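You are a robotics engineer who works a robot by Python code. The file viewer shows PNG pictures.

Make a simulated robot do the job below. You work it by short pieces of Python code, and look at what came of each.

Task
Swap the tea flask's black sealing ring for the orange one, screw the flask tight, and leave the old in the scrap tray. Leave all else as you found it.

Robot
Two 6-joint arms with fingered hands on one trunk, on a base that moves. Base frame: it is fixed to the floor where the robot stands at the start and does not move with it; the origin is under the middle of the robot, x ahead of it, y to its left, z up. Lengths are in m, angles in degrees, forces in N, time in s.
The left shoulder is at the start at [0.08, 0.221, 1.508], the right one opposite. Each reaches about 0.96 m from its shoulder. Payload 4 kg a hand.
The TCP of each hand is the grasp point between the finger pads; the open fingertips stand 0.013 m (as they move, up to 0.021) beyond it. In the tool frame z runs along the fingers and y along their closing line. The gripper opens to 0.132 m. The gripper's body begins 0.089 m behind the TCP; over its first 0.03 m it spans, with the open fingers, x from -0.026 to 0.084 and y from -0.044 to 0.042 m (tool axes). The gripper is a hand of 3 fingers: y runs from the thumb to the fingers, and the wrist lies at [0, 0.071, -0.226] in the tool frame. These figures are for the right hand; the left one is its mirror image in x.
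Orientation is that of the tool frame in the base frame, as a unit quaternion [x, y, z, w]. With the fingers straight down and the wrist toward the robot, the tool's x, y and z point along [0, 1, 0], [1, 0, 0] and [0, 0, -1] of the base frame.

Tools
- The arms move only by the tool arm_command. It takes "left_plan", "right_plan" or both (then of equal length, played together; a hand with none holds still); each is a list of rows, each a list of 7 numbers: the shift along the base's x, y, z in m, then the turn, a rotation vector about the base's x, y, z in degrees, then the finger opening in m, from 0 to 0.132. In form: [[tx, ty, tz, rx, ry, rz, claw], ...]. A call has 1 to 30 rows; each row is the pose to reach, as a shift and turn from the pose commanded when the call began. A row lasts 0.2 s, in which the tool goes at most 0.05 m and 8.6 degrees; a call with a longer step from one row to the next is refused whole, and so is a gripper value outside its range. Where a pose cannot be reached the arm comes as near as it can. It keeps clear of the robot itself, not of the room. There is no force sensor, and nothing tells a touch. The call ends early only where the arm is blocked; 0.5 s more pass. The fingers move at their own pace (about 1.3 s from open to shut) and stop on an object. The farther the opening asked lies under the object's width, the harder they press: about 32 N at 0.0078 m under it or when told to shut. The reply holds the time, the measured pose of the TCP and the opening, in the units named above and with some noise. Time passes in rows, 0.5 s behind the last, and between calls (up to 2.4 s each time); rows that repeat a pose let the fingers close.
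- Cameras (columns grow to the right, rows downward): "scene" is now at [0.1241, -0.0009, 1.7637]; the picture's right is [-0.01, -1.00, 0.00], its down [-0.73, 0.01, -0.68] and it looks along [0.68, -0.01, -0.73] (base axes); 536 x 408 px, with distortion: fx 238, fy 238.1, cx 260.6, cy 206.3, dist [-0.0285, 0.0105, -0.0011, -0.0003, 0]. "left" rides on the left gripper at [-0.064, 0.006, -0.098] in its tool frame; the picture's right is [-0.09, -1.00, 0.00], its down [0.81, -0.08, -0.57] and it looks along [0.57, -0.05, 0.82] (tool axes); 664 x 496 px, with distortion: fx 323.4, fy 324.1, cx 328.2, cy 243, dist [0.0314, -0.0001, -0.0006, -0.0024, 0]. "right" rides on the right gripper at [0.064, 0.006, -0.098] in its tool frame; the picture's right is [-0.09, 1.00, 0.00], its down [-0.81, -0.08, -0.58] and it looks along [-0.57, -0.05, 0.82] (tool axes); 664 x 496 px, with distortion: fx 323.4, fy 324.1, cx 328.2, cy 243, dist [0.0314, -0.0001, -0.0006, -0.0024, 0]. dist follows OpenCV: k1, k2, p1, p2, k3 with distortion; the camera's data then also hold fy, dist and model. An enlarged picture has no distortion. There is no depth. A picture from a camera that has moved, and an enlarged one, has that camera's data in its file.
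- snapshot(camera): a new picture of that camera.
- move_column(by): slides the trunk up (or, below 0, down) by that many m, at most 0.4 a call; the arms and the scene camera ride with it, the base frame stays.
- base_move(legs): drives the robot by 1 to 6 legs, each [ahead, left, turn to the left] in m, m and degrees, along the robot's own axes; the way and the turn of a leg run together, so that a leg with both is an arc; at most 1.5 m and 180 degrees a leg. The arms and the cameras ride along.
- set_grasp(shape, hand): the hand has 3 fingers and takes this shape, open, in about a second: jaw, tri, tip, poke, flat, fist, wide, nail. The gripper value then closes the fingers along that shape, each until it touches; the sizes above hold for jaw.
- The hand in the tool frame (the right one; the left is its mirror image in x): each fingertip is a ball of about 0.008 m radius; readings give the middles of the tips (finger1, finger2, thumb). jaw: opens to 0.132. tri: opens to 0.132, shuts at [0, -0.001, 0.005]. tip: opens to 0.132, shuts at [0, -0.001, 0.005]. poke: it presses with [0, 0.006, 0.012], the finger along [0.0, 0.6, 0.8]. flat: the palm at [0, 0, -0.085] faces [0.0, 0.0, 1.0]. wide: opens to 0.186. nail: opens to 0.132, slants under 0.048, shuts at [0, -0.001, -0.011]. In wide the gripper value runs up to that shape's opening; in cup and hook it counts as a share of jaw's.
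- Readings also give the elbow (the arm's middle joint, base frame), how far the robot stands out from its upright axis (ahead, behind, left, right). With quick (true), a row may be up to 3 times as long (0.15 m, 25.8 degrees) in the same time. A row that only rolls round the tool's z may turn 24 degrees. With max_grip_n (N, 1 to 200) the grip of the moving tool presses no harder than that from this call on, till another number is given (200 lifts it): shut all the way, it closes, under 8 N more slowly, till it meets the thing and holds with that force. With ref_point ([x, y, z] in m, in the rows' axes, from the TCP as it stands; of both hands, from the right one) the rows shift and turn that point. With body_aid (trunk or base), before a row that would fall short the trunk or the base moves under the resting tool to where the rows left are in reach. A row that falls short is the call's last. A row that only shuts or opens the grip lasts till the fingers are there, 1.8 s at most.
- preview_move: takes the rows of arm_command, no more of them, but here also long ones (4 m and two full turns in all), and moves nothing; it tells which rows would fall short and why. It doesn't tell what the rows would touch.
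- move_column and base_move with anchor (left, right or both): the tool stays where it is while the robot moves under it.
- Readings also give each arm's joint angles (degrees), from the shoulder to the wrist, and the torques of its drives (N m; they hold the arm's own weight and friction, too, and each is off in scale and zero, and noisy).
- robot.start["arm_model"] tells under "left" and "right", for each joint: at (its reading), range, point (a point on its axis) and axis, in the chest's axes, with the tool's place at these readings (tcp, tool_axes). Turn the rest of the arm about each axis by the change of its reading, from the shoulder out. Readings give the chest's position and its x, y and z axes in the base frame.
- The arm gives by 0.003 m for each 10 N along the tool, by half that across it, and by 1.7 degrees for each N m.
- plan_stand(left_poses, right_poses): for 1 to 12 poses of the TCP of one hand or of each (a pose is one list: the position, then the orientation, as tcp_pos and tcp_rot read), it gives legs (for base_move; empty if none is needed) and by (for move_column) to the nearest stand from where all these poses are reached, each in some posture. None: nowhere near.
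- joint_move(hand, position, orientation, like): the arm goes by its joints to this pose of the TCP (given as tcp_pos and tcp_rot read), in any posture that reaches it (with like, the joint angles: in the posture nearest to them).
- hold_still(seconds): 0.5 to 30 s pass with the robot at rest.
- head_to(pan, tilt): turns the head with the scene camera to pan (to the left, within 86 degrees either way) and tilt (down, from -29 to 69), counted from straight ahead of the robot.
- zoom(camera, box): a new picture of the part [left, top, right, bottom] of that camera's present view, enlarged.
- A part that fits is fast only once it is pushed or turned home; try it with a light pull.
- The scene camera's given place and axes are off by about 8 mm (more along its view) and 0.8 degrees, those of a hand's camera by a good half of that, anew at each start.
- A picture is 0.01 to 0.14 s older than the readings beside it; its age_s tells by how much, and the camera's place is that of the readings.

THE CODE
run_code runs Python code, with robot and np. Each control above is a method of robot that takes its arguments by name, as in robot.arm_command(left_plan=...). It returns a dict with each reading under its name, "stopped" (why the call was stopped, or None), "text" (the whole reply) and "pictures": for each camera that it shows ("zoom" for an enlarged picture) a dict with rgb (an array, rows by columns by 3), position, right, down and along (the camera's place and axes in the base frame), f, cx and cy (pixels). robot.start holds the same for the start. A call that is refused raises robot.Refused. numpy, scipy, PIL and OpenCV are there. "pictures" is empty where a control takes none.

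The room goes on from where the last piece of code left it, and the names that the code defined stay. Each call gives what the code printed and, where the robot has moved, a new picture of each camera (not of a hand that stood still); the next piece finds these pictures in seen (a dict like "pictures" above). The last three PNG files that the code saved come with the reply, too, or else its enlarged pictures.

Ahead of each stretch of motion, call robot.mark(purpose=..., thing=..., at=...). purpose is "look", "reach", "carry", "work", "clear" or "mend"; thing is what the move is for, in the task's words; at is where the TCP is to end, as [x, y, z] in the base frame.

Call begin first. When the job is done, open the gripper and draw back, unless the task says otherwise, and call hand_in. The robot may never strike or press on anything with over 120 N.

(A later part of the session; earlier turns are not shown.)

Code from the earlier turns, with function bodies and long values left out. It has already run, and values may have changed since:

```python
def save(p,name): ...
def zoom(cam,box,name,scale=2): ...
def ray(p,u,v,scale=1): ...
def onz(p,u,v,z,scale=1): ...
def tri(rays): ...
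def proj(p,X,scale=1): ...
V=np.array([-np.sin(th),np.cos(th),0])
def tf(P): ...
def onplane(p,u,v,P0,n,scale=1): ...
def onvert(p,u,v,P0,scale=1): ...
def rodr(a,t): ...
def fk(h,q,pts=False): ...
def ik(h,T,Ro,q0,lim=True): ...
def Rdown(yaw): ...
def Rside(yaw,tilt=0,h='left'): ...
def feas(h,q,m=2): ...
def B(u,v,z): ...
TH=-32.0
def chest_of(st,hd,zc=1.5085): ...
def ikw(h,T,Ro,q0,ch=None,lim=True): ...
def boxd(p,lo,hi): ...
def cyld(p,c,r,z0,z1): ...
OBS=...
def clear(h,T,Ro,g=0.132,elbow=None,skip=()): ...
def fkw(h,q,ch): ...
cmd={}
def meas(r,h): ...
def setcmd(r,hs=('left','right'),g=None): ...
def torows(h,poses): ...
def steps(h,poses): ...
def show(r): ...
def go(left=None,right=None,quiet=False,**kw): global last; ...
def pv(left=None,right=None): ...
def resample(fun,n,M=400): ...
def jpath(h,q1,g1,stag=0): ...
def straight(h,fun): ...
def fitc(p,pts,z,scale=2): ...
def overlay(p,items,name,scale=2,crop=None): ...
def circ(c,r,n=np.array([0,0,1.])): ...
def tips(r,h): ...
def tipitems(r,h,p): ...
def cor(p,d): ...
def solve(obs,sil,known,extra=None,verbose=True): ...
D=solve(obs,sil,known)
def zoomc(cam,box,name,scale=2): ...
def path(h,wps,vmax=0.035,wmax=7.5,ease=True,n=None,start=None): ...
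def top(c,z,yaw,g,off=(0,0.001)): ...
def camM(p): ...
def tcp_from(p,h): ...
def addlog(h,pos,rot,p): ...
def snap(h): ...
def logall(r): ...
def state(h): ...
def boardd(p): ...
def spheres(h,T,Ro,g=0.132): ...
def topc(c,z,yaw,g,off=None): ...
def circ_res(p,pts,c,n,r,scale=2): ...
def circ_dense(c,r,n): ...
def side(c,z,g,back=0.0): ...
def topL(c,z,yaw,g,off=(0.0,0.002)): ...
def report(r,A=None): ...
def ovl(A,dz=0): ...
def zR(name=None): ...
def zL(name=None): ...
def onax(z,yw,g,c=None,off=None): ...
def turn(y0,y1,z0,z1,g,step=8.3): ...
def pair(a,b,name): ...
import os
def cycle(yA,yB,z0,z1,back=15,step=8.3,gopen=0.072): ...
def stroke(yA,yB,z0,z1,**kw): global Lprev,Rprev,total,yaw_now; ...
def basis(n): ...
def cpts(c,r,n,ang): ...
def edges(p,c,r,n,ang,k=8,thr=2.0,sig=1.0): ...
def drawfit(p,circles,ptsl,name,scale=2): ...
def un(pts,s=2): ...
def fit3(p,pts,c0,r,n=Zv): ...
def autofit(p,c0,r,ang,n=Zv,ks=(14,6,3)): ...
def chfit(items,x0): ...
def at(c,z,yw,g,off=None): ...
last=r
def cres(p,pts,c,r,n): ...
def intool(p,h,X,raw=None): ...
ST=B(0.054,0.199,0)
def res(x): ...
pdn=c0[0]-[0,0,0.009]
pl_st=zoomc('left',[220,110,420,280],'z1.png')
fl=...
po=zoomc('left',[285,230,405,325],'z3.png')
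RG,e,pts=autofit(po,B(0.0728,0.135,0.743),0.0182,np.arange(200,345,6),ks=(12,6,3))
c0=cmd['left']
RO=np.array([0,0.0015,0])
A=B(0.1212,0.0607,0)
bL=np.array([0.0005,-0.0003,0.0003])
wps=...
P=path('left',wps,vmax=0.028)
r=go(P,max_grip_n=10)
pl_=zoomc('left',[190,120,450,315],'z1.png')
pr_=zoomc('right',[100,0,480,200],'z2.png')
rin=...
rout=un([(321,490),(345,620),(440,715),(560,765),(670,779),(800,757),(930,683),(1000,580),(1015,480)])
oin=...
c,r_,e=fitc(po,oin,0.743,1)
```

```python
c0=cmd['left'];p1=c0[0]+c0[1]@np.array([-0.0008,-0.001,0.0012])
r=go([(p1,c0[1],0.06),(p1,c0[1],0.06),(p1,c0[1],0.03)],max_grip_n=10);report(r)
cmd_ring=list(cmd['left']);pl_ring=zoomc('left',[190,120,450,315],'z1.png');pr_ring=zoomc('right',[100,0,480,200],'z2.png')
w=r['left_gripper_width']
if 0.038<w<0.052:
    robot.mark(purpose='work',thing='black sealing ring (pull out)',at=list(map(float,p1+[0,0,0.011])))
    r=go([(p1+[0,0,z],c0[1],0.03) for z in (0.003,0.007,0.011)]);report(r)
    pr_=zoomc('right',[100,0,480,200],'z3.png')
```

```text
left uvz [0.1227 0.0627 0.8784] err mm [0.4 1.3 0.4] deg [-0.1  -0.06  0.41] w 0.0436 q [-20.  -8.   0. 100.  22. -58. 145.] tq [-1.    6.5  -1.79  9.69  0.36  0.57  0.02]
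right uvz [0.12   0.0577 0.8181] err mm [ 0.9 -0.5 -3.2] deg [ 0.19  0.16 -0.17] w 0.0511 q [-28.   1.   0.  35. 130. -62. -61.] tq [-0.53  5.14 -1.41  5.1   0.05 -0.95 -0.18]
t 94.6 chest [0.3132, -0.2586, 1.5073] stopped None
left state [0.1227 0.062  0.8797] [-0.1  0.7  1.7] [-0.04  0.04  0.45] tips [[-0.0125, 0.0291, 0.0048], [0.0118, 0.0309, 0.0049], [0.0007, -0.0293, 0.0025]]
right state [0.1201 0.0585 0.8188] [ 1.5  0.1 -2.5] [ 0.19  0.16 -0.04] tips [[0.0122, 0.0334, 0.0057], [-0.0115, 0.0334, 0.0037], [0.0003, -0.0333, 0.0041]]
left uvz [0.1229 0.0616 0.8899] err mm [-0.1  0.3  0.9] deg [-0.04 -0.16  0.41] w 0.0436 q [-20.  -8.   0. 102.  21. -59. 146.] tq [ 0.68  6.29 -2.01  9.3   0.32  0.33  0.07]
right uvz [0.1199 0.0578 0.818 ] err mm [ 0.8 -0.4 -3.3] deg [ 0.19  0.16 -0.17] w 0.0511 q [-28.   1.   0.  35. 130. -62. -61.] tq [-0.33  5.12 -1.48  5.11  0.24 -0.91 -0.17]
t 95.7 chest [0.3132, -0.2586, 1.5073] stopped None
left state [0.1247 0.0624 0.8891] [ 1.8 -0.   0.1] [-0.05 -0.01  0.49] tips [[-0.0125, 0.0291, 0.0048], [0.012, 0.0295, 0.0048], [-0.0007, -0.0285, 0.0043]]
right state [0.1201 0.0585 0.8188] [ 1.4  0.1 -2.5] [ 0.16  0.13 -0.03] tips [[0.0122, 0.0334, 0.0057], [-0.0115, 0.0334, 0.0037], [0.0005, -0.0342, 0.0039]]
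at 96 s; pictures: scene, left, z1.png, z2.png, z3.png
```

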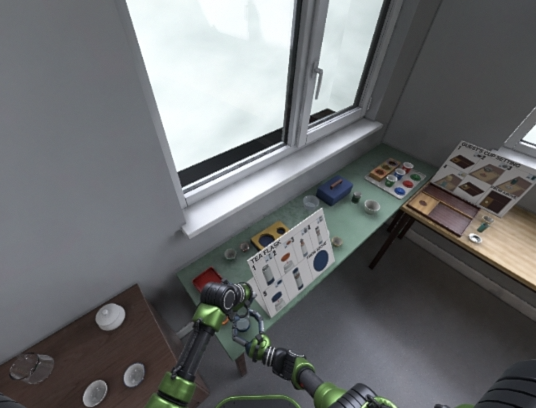

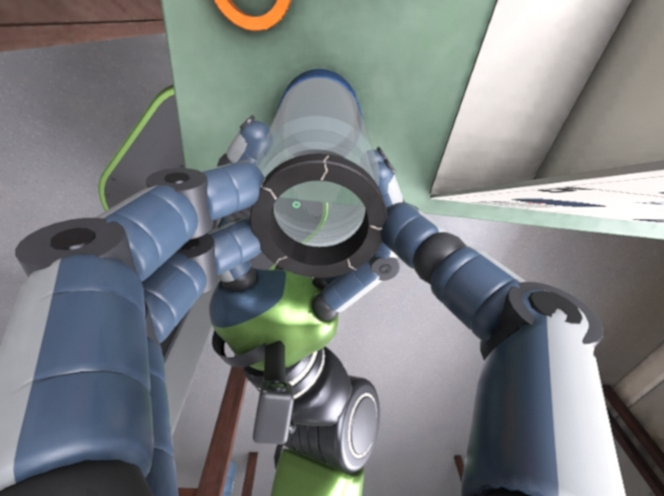

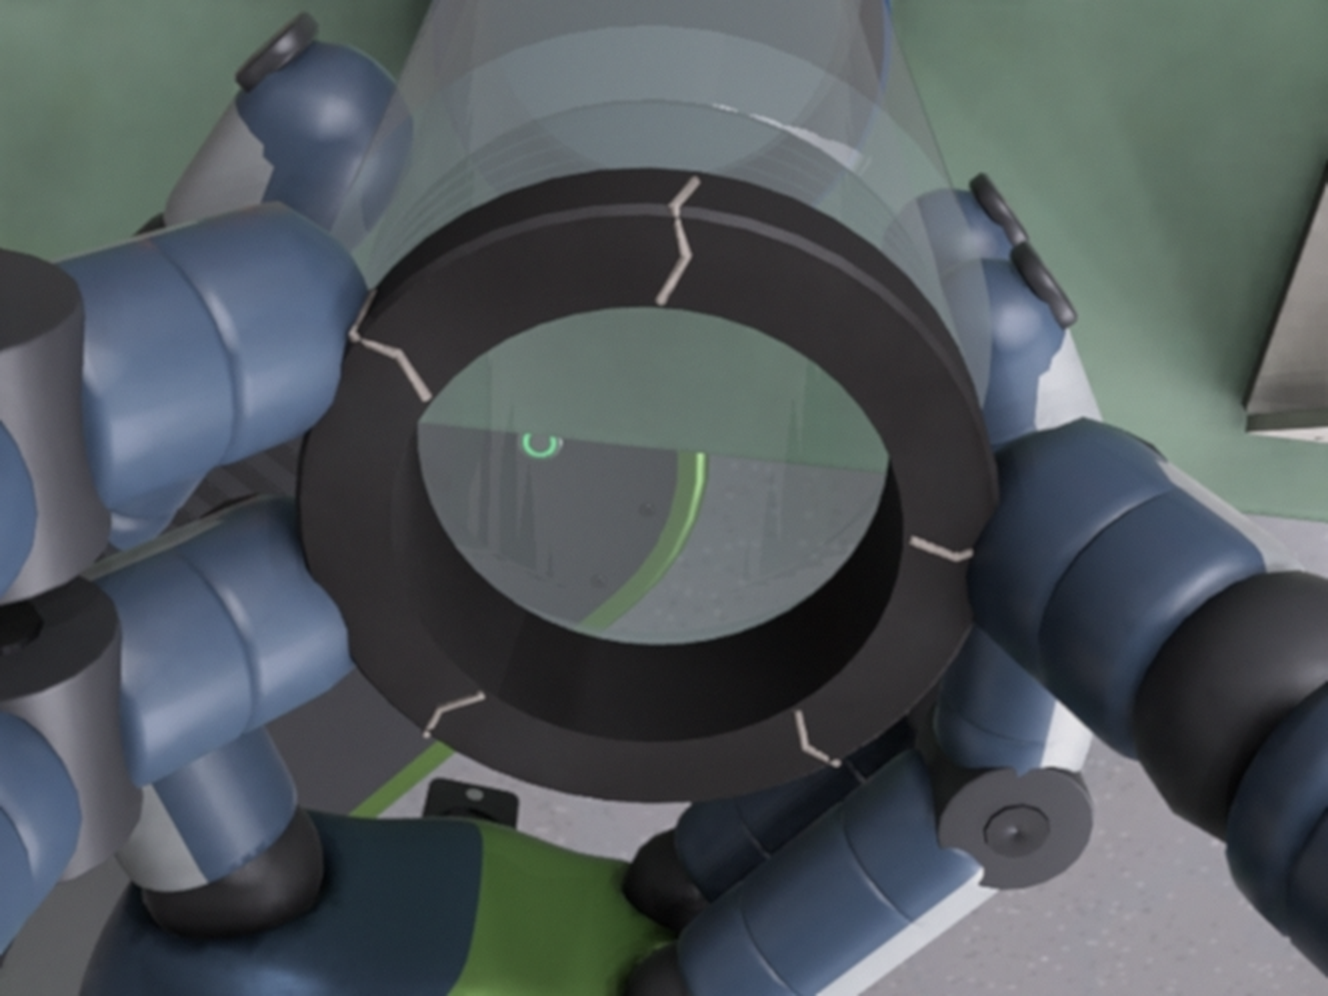

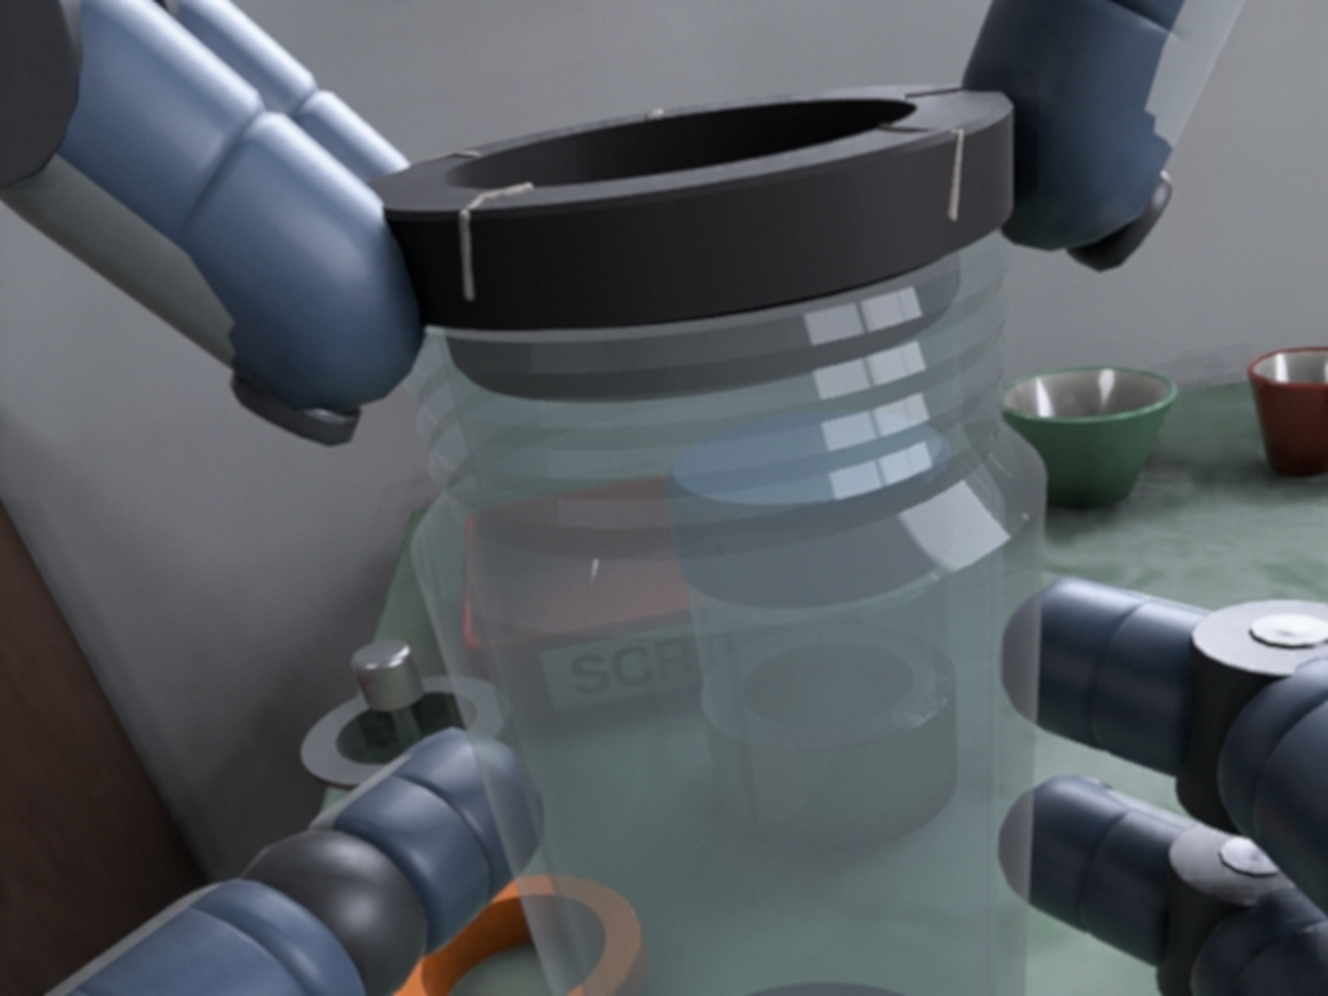

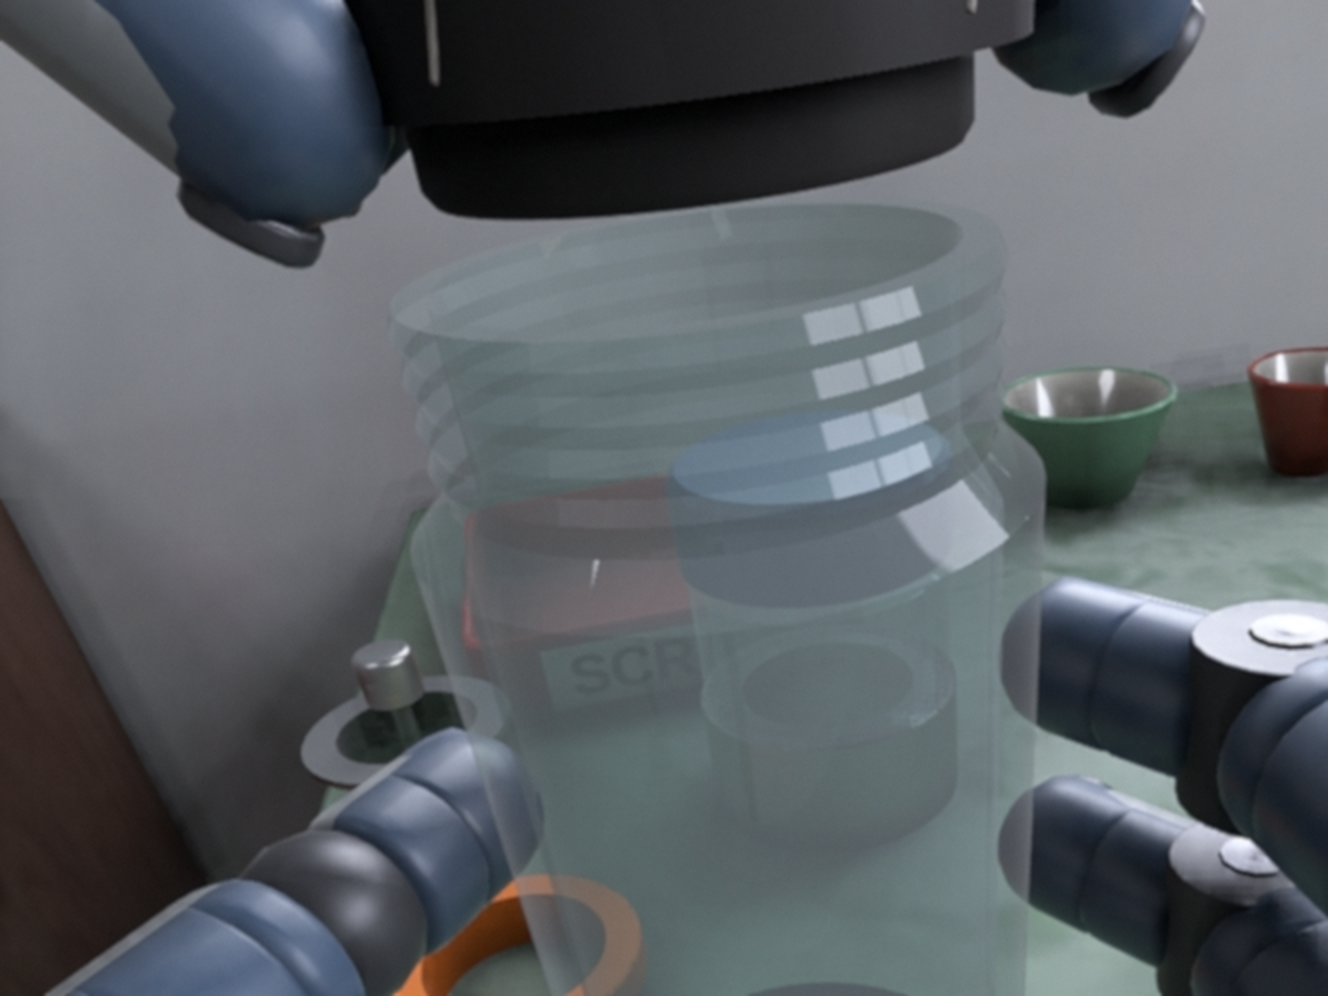

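```python
pr_neck=zR('tmp.png');pl_b=zoomc('left',[190,120,450,315],'tmp.png');os.remove('tmp.png')
c,e,pts=autofit(pl_b,state('left')[0]+[0,0,-0.001],0.018,np.arange(40,140,6),ks=(14,6,3));print('black in tool',intool(pl_b,'left',c),e)
OBS['cham']=lambda p:cyld(p,(0.15,0.194),0.03,0.73,0.811)
OBS['str']=lambda p:cyld(p,(0.0545,0.2),0.0235,0.73,0.782)
TR=B(0.118,0.300,0)
c0=cmd['left']
wps=[(c0[0]+[0,0,0.012],c0[1],0.03),at(B(0.10,0.15,0),0.893,190,0.03,RO),at(B(0.105,0.25,0),0.85,212,0.03,RO),at(TR,0.80,222,0.03,RO),at(TR,0.752,222,0.03,RO)]
P=path('left',wps,vmax=0.03)
q=np.array(last['left_joint angles'])
for p in P:
    q,e=ikw('left',p[0],p[1],q);print(tf(p[0]),clear('left',p[0],p[1],0.045,skip=('table','tray')),q.round(0),round(e,4))
r=robot.preview_move(left_plan=torows('left',P));print(r['text'])
```

```text
black in tool [-0.0001  0.0009 -0.0002] 0.015919563434688696
[0.1229 0.0623 0.9009] (np.float64(0.005), 'body', 0) [-20.  -8.   0. 103.  21. -61. 146.] 0.0
[0.1195 0.0737 0.9002] (np.float64(0.004), 'body', 0) [-18.  -8.   0. 103.  21. -61. 147.] 0.0
[0.113  0.0966 0.8984] (np.float64(0.009), 'body', 0) [-15.  -7.   0. 102.  21. -61. 146.] 0.0
[0.1054 0.1269 0.8956] (np.float64(0.03), 'body', 0) [-10.  -5.   0. 100.  23. -61. 144.] 0.0
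[0.1003 0.1551 0.8919] (np.float64(0.053), 'body', 0) [ -7.  -3.   0.  97.  23. -61. 143.] 0.0
[0.0991 0.182  0.8844] (np.float64(0.06), 'cham', 2) [ -5.  -1.   0.  94.  21. -58. 146.] 0.0
[0.1004 0.2101 0.8727] (np.float64(0.049), 'cham', 2) [ -3.   2.   0.  88.  19. -54. 150.] 0.0
[0.1035 0.2366 0.8585] (np.float64(0.044), 'cham', 2) [ -2.   5.   0.  82.  16. -50. 154.] 0.0
[0.1075 0.26   0.8437] (np.float64(0.042), 'cham', 0) [ -1.   9.   0.  75.  14. -46. 159.] 0.0
[0.1136 0.2839 0.8267] (np.float64(0.044), 'cham', 0) [  0.  13.   0.  67.  12. -41. 161.] 0.0
[0.1179 0.2989 0.8087] (np.float64(0.046), 'sill', 8) [  0.  17.   0.  58.  10. -36. 164.] 0.0
[0.1185 0.301  0.7907] (np.float64(0.044), 'sill', 8) [  0.  18.   0.  52.  10. -31. 166.] 0.0
[0.1185 0.301  0.7716] (np.float64(0.044), 'sill', 8) [  0.  21.   0.  45.  11. -27. 164.] 0.0
[0.1185 0.301  0.7517] (np.float64(0.036), 'str', 3) [  0.  24.   0.  35.  14. -21. 161.] 0.0
every row is in reach
left fingertips at the last pose, as now bent (base frame): [[0.8, 0.135, 0.747], [0.804, 0.111, 0.747], [0.86, 0.134, 0.748]]
at 96 s; pictures: scene, 259_zoom.png, 260_zoom.png
```

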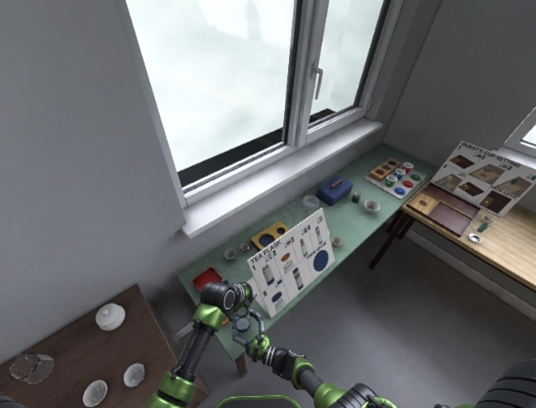

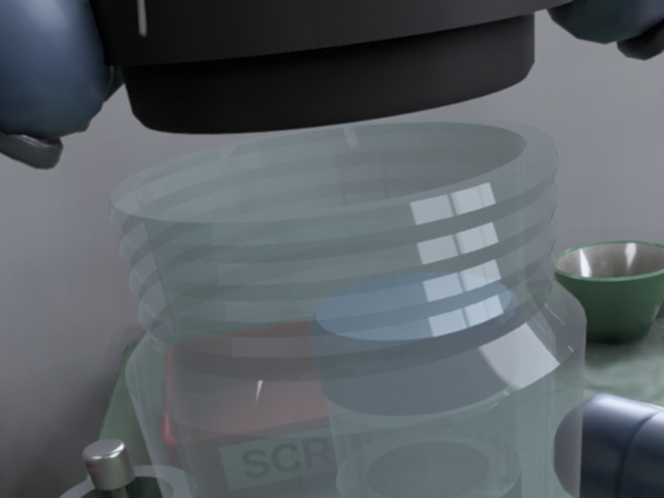

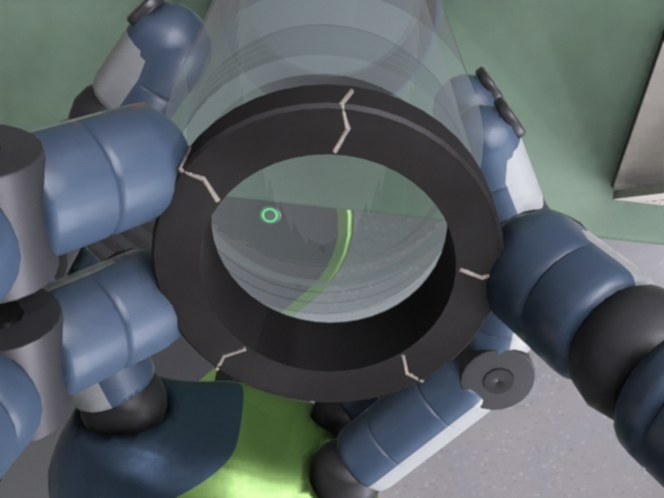

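```python
OBS['body']=lambda p:cyld(p,(0.121,0.061),0.029,0.73,0.872)
P=path('left',wps[:-1]+[at(TR,0.772,222,0.03,RO)],vmax=0.03)
robot.mark(purpose='carry',thing='black sealing ring',at=list(map(float,wps[-1][0])))
r=go(P);logall(r);report(r)
p=cor(snap('left'),D['left'])
sq=lambda h_,z:np.array([B(0.1152+a*h_,0.2972+b*h_,z) for a,b in [(-1,-1),(1,-1),(1,1),(-1,1),(-1,-1)]])
dense=lambda Q:np.concatenate([np.linspace(a,b,20) for a,b in zip(Q,Q[1:])])
overlay(p,[(dense(sq(0.052,0.756)),(255,255,0))],'z1.png')
ps_=zoomc('scene',[185,255,245,310],'z2.png')
```

```text
left uvz [0.121  0.3029 0.773 ] err mm [3.1 0.3 1.3] deg [-0.09  0.07  0.07] w 0.0436 q [  0.  20.   0.  47.  11. -28. 164.] tq [-0.4  13.97 -1.62  8.25  0.18  0.55 -0.04]
right uvz [0.1198 0.0581 0.8179] err mm [ 0.9 -0.1 -3.4] deg [ 0.08  0.03 -0.14] w 0.0511 q [-28.   1.   0.  35. 130. -62. -61.] tq [-0.48  5.27 -1.39  4.75  0.24 -0.87 -0.13]
t 99.0 chest [0.3144, -0.258, 1.5085] stopped None
left state [0.1202 0.3018 0.7731] [ 1.9 -0.2  1.4] [-0.02  0.07  0.04] tips [[-0.0125, 0.0291, 0.0048], [0.012, 0.0295, 0.0048], [-0.0007, -0.0285, 0.0043]]
right state [0.12   0.0588 0.8187] [ 1.5  0.4 -2.6] [ 0.13  0.11 -0.03] tips [[0.0122, 0.0334, 0.0057], [-0.0115, 0.0334, 0.0037], [0.0005, -0.0342, 0.0039]]
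at 99 s; pictures: scene, left, z1.png, z2.png
```

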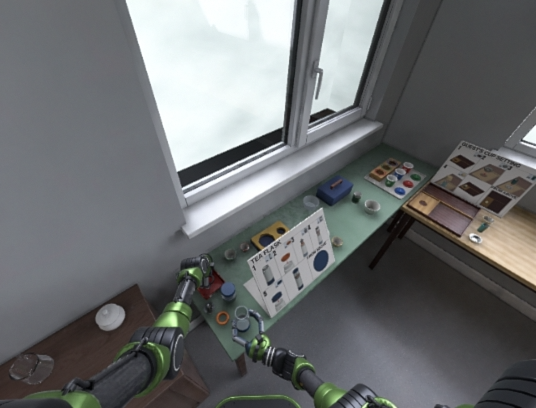

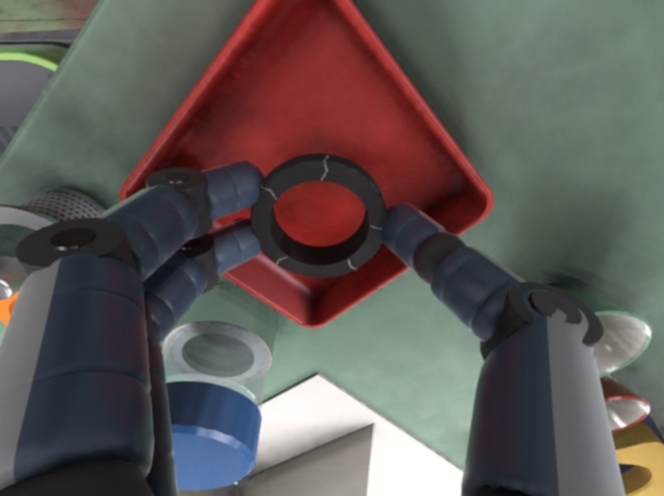

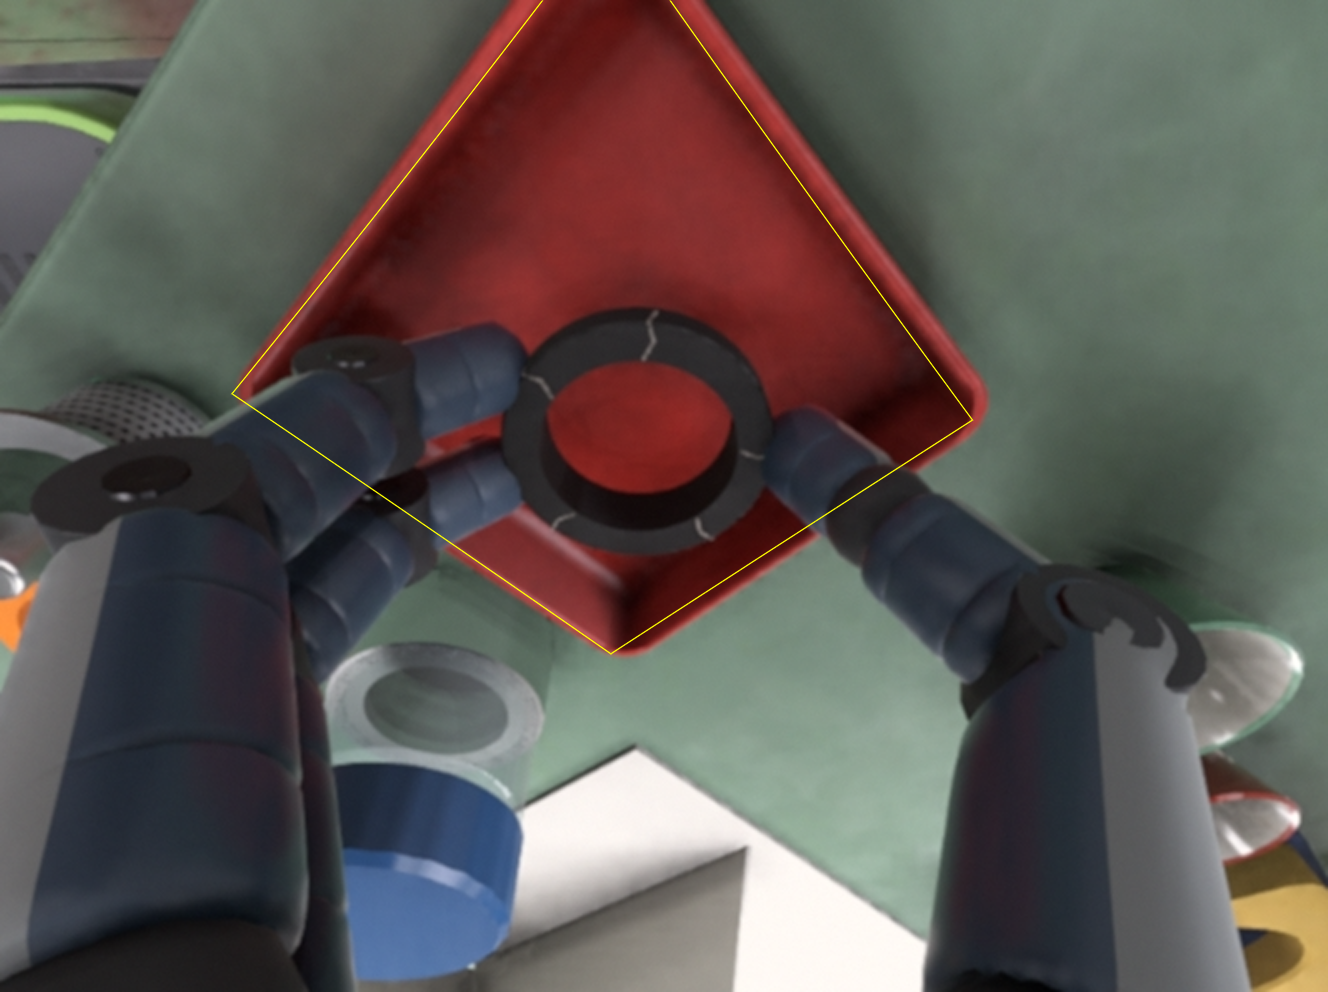

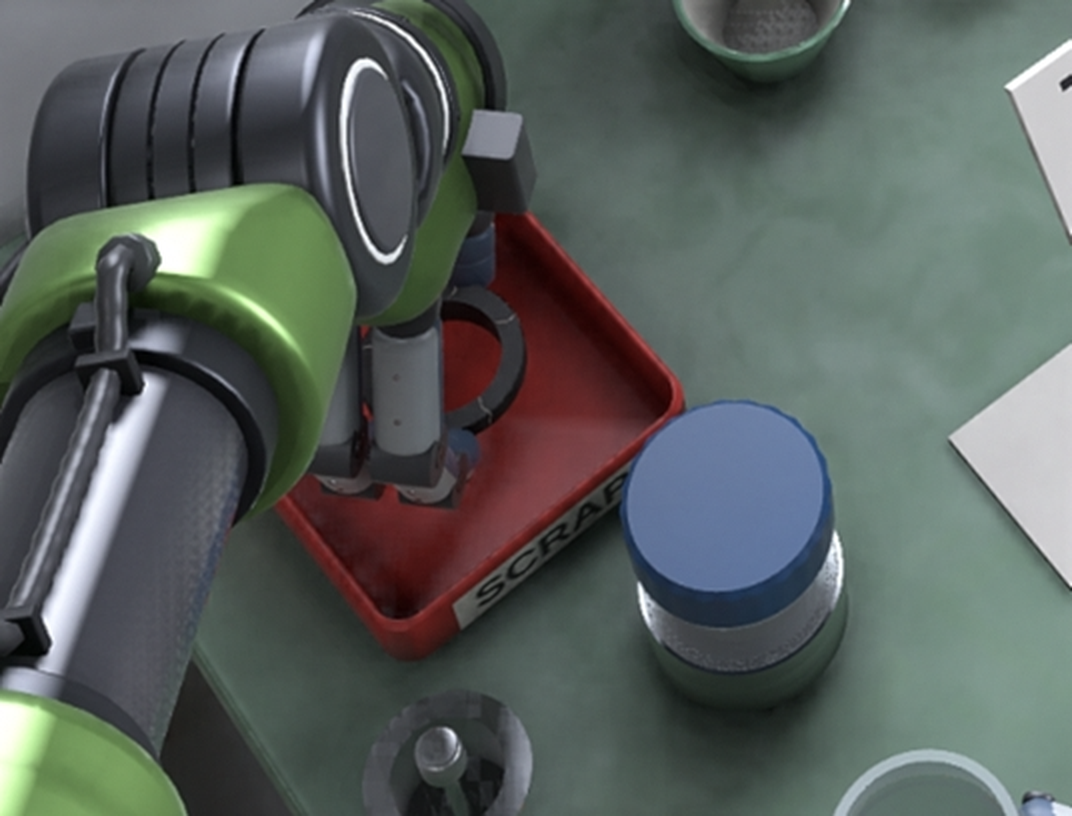

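```python
# heights of nails and tips against the ring, from the picture taken as the black ring was gripped
Tq=B(0.1227,0.0620,0.8790)
for n,u,v,dv in [('finger nail',330,445,-0.012),('finger ball bottom',335,408,-0.012),('thumb nail',1103,270,0),('thumb ball bottom',1055,250,0),('ring top L',375,185,0),('ring top R',1010,100,0),('flange bot R',1012,215,0)]:
    print(n,tf(onplane(pr_ring,u,v,Tq+dv*V,V,2)))
c0=cmd['left'];pdn=c0[0]-[0,0,0.0215]
P=[(c0[0]-[0,0,0.009],c0[1],0.03),(c0[0]-[0,0,0.017],c0[1],0.03),(pdn,c0[1],0.03),(pdn,c0[1],0.03),(pdn,c0[1],0.058)]
r=go(P);logall(r)
pl_=zoomc('left',[150,100,500,360],'z1.png')
RG=B(0.0742,0.1355,0)
c0=cmd['left']
wps=[(c0[0]+[0,0,0.035],c0[1],0.058),at(B(0.10,0.27,0),0.84,210,0.064,RO),at(B(0.075,0.19,0),0.855,186,0.066,RO),at(RG,0.825,173,0.066,RO),at(RG,0.765,172,0.066,RO)]
P=path('left',wps,vmax=0.03)
for p in P: print(tf(p[0]),clear('left',*p,skip=('table',)))
r=robot.preview_move(left_plan=torows('left',P));print(r['text'])
```

```text
finger nail [0.0895 0.05   0.8642]
finger ball bottom [0.0907 0.05   0.8668]
thumb nail [0.1556 0.062  0.8657]
thumb ball bottom [0.1511 0.062  0.8679]
ring top L [0.0964 0.062  0.8791]
ring top R [0.1468 0.062  0.8791]
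flange bot R [0.1472 0.062  0.871 ]
left uvz [0.118  0.3015 0.7494] err mm [-0.2  0.7 -0.8] deg [-0.09  0.07  0.07] w 0.0573 q [  0.  23.   0.  37.  14. -21. 161.] tq [-0.47 15.06 -2.03  7.58 -0.01  0.52  0.11]
right uvz [0.1198 0.058  0.8179] err mm [ 0.9 -0.2 -3.4] deg [ 0.08  0.03 -0.14] w 0.0511 q [-28.   1.   0.  35. 130. -62. -61.] tq [-0.54  5.06 -1.57  5.02  0.17 -0.88 -0.12]
t 100.9 chest [0.3142, -0.2582, 1.5085] stopped None
[0.1185 0.301  0.7683] (np.float64(-0.003), 'tray', 0)
[0.1185 0.301  0.7861] (np.float64(0.015), 'tray', 0)
[0.1154 0.296  0.8066] (np.float64(0.036), 'tray', 1)
[0.1078 0.2836 0.8281] (np.float64(0.045), 'str', 0)
[0.0994 0.2681 0.8409] (np.float64(0.048), 'str', 0)
[0.0912 0.2481 0.8474] (np.float64(0.044), 'cham', 2)
[0.0832 0.2232 0.8522] (np.float64(0.033), 'cham', 2)
[0.0771 0.1976 0.8546] (np.float64(0.031), 'cham', 2)
[0.0746 0.1711 0.8509] (np.float64(0.028), 'cham', 2)
[0.0748 0.1441 0.8374] (np.float64(0.03), 'cham', 2)
[0.0751 0.1353 0.8222] (np.float64(0.026), 'body', 5)
[0.0751 0.1353 0.8052] (np.float64(0.024), 'str', 1)
[0.0751 0.1353 0.7857] (np.float64(0.018), 'str', 1)
[0.0751 0.1353 0.7647] (np.float64(0.017), 'body', 8)
every row is in reach
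left fingertips at the last pose, as now bent (base frame): [[0.687, 0.043, 0.76], [0.671, 0.025, 0.76], [0.736, -0.013, 0.761]]
at 101 s; pictures: scene, left, z1.png
```

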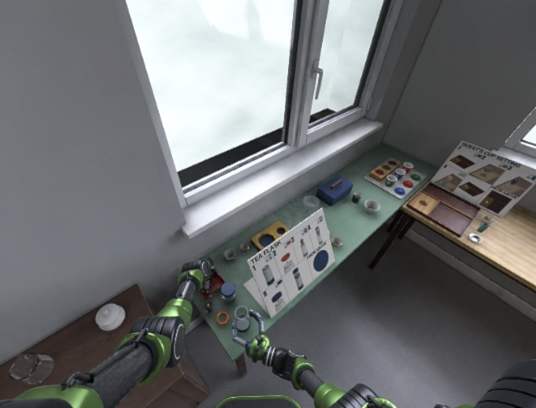

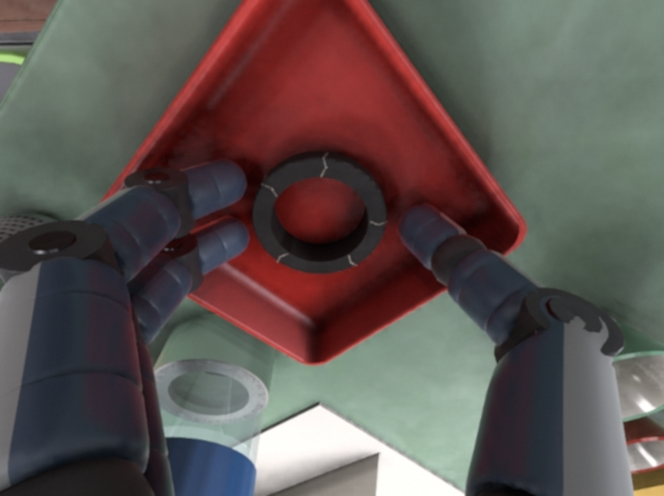

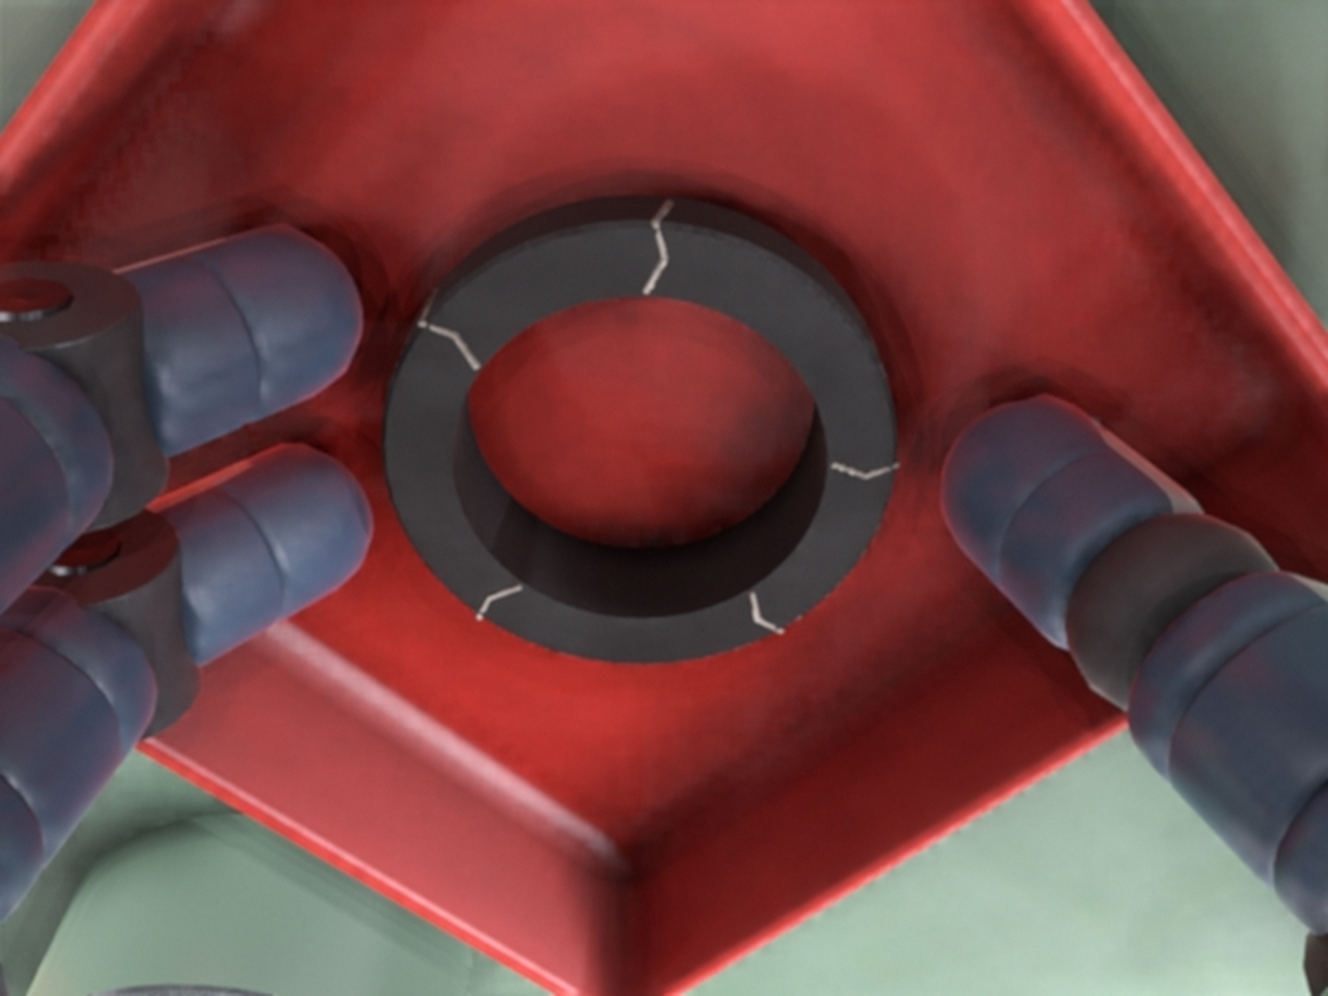

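```python
RT=rodr([1,0,0],np.radians(-1.4))
def att(c,z,yw,g,off):
    Ro=Rdown(yw+TH)@RT;o=Ro@off;return (np.array([c[0],c[1],z])-np.array([o[0],o[1],0])-bL,Ro,g)
RO=np.array([0,0.001,0.004])
wps=[(c0[0]+[0,0,0.035],c0[1],0.058),at(B(0.10,0.27,0),0.84,210,0.064,RO*[1,1,0]),att(B(0.075,0.19,0),0.855,186,0.066,RO),att(RG,0.825,173,0.066,RO),att(RG,0.762,172,0.066,RO)]
P=path('left',wps,vmax=0.03)
robot.mark(purpose='reach',thing='orange sealing ring',at=list(map(float,RG+[0,0,0.7445])))
r=go(P);logall(r);report(r)
pl_=zoomc('left',[190,90,450,285],'z1.png');pr_=zoomc('right',[150,160,350,320],'z2.png');ps_=zoomc('scene',[195,285,265,345],'z3.png')
```

```text
left uvz [0.0767 0.1347 0.7622] err mm [ 1.4 -1.6  0.5] deg [0.16 0.18 0.16] w 0.0644 q [ -5.  -1.   0.  73.  38. -53. 109.] tq [-1.    7.3  -1.44  8.44  0.48  0.3  -0.03]
right uvz [0.1197 0.0579 0.8179] err mm [ 0.8 -0.2 -3.4] deg [ 0.12  0.13 -0.1 ] w 0.0512 q [-28.   1.   0.  35. 130. -62. -61.] tq [-0.21  5.18 -1.44  5.24  0.41 -0.85 -0.21]
t 104.2 chest [0.3134, -0.2569, 1.5083] stopped None
left state [0.0759 0.1355 0.7608] [ 1.1 -0.5 -0.9] [0.11 0.14 0.17] tips [[-0.0125, 0.0398, 0.005], [0.0121, 0.0398, 0.0047], [0.0002, -0.0414, 0.0037]]
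right state [0.1199 0.0587 0.8187] [ 1.3  0.4 -2.5] [ 0.15  0.18 -0.04] tips [[0.0124, 0.0346, 0.005], [-0.0122, 0.0344, 0.004], [-0.0001, -0.0334, 0.0031]]
at 104 s; pictures: scene, left, z1.png, z2.png, z3.png
```

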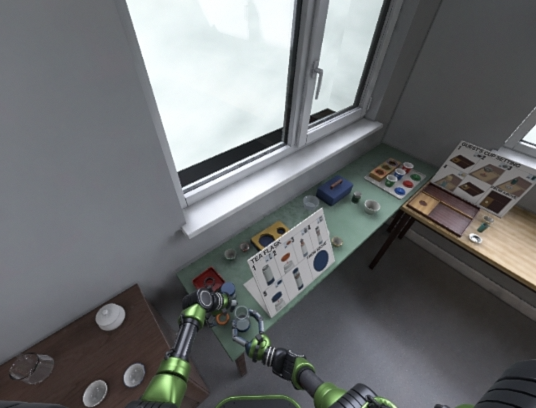

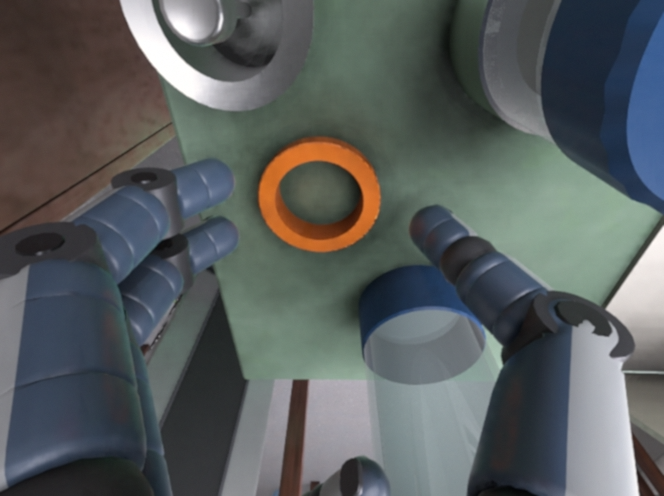

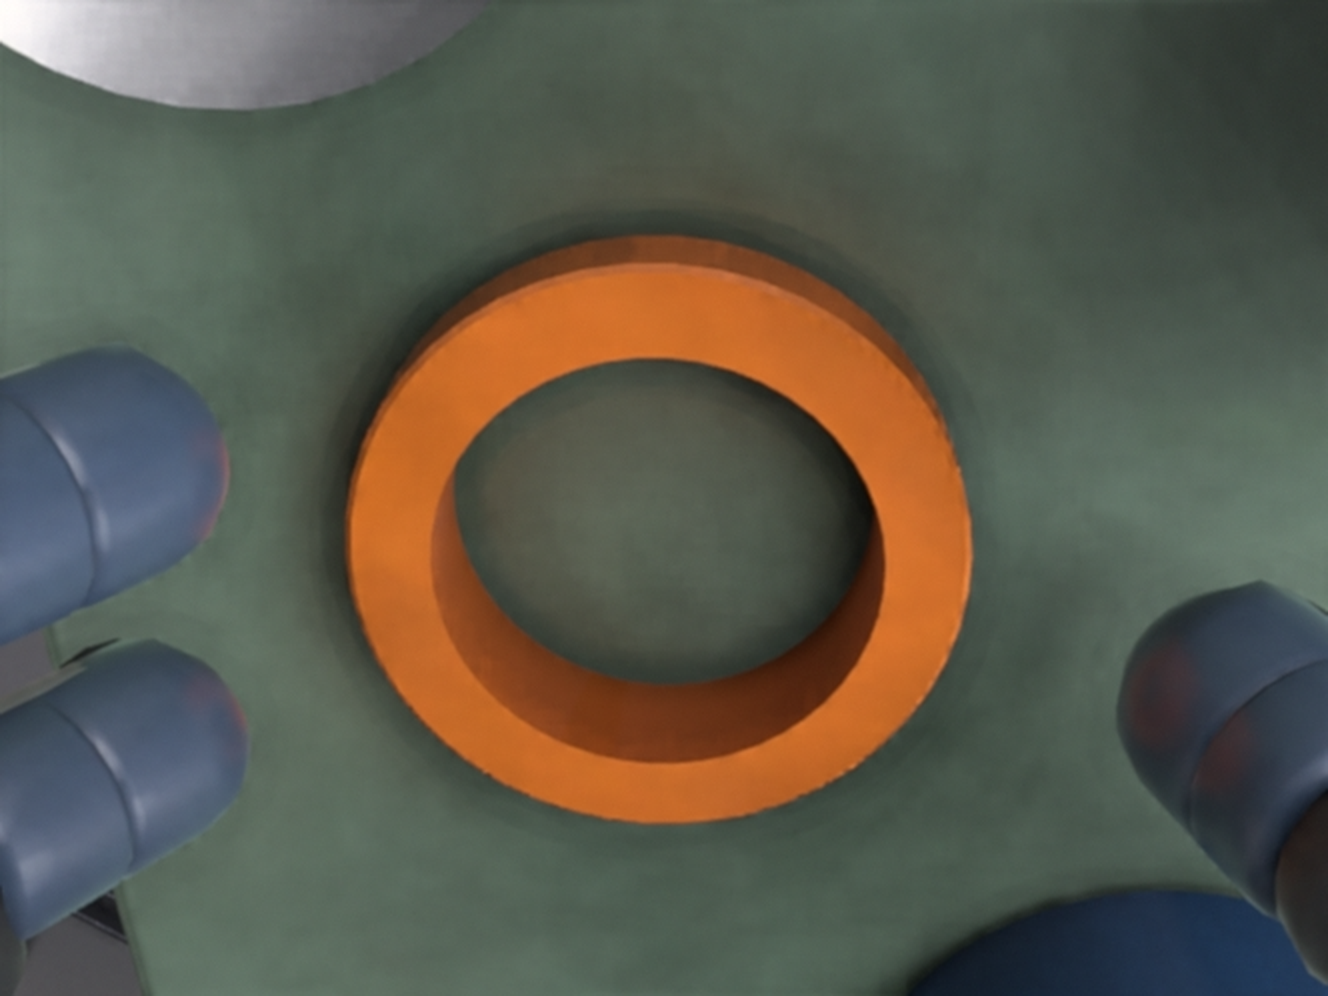

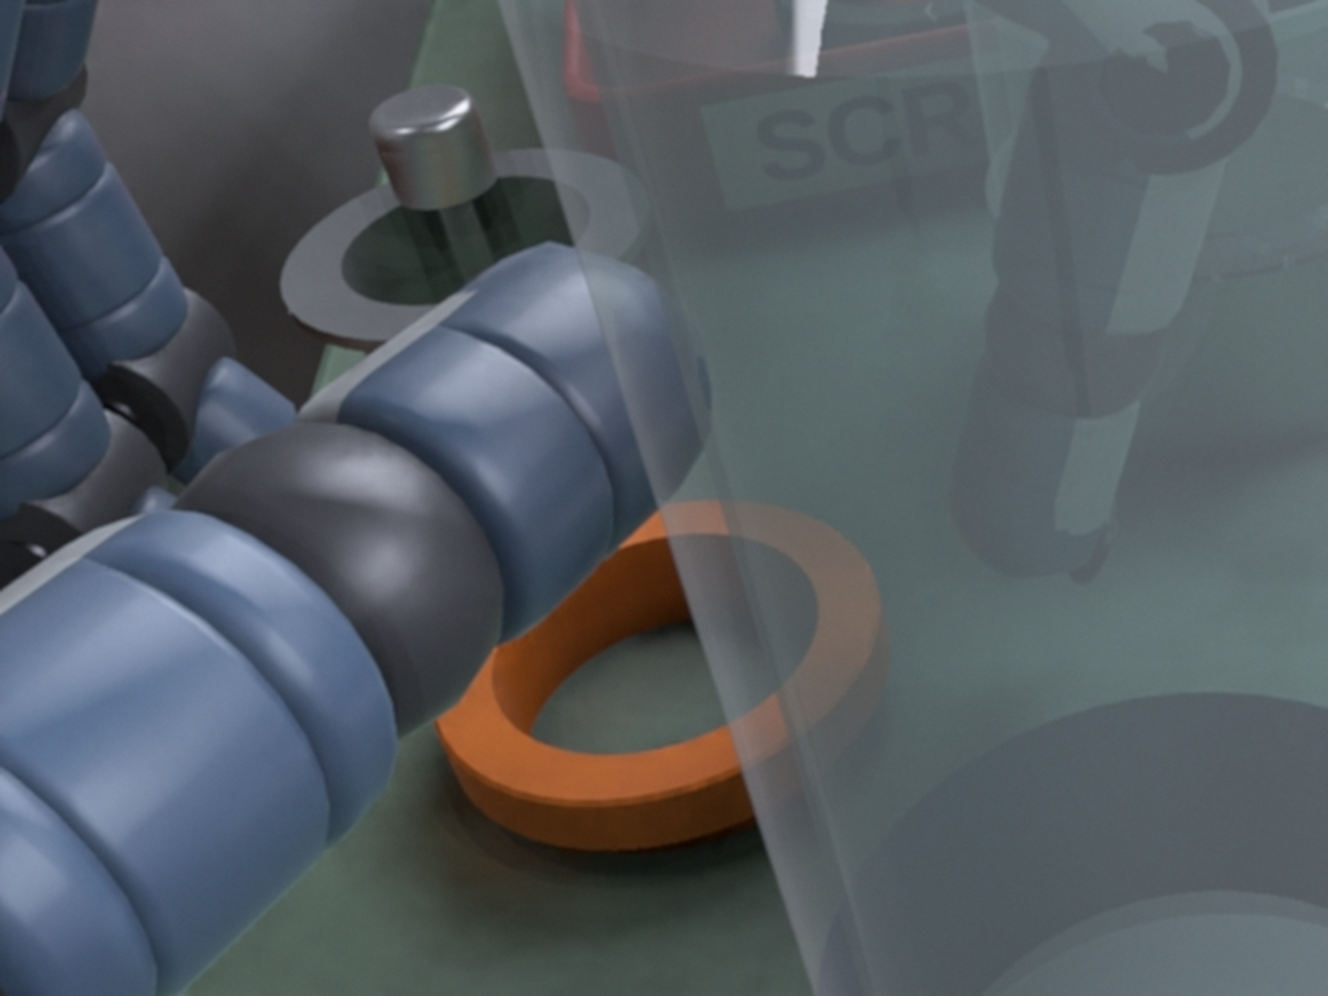

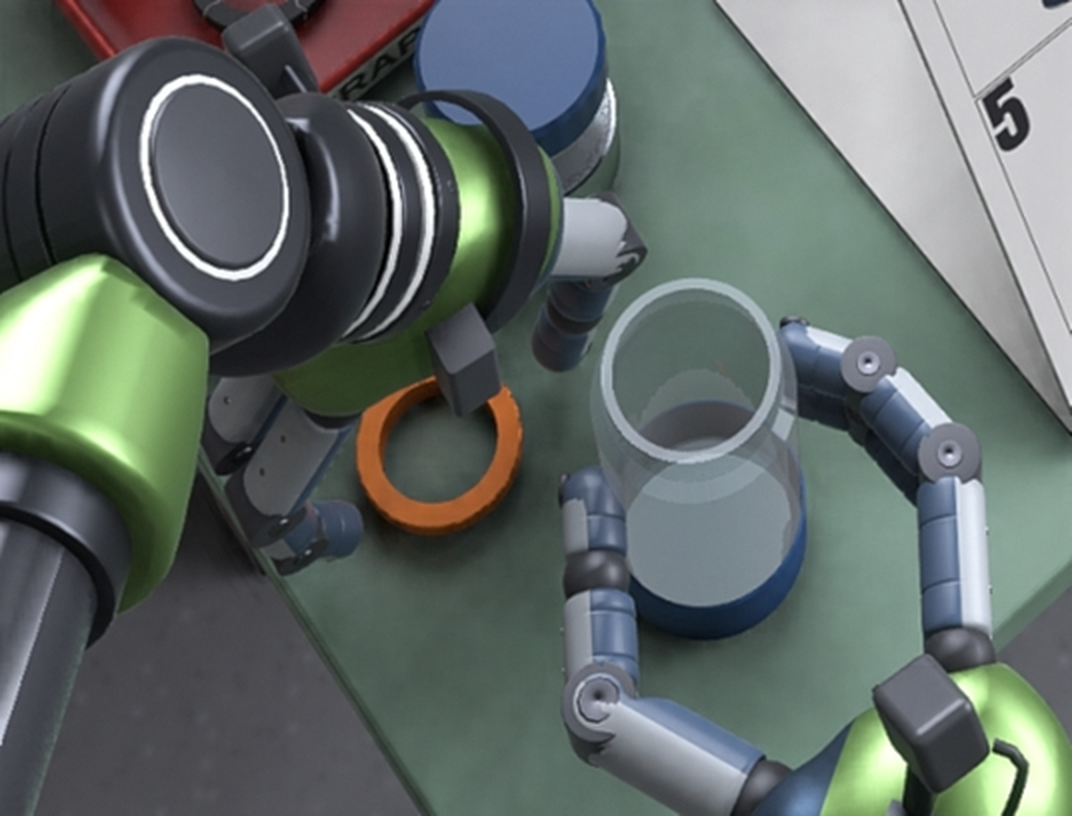

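```python
oin=un([(430,560),(455,465),(535,388),(650,358),(770,388),(855,465),(885,565),(855,670),(780,735),(665,762),(540,730),(460,655)])
for rr in (0.0179,0.018,0.0182):
    c,e=fit3(pl_,oin,RG+[0,0,0.743],rr);c,e,pts=autofit(pl_,c,rr,np.arange(0,360,8),ks=(3,2));print(rr,tf(c),e,intool(pl_,'left',c))
# the black ring, same measure, as it was gripped in the neck
for pp,nm in ((pl_ring,'black gripped'),(pl_b,'black lifted')):
    T_=pp['position'];c0_=B(0.122,0.0615,0.879 if nm=='black gripped' else 0.889)
    c,e,pts=autofit(pp,c0_,0.018,np.arange(40,140,5),ks=(14,6,3));print(nm,tf(c),intool(pp,'left',c))
c,e=fit3(pr_,un([(493,680),(510,722),(560,750),(620,755),(700,736),(780,685),(818,610),(790,555),(700,533),(620,550)]),RG+[0,0,0.743],0.018);print('right cam',tf(c),e)
```

```text
0.0179 [0.0743 0.1358 0.7427] 0.02688145682980331 [-0.      0.0011  0.0181]
0.018 [0.0742 0.1354 0.742 ] 0.02703166882335818 [0.0003 0.0011 0.0188]
0.0182 [0.0741 0.1347 0.7407] 0.02733209437657314 [0.001  0.0011 0.0201]
black gripped [0.121  0.0623 0.88  ] [-0.0002  0.0016 -0.0003]
black lifted [0.1238 0.0625 0.8891] [-0.      0.0009  0.0001]
right cam [0.0731 0.131  0.7443] 0.16162380371007626
at 104 s; pictures: none, as the robot has not moved
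```

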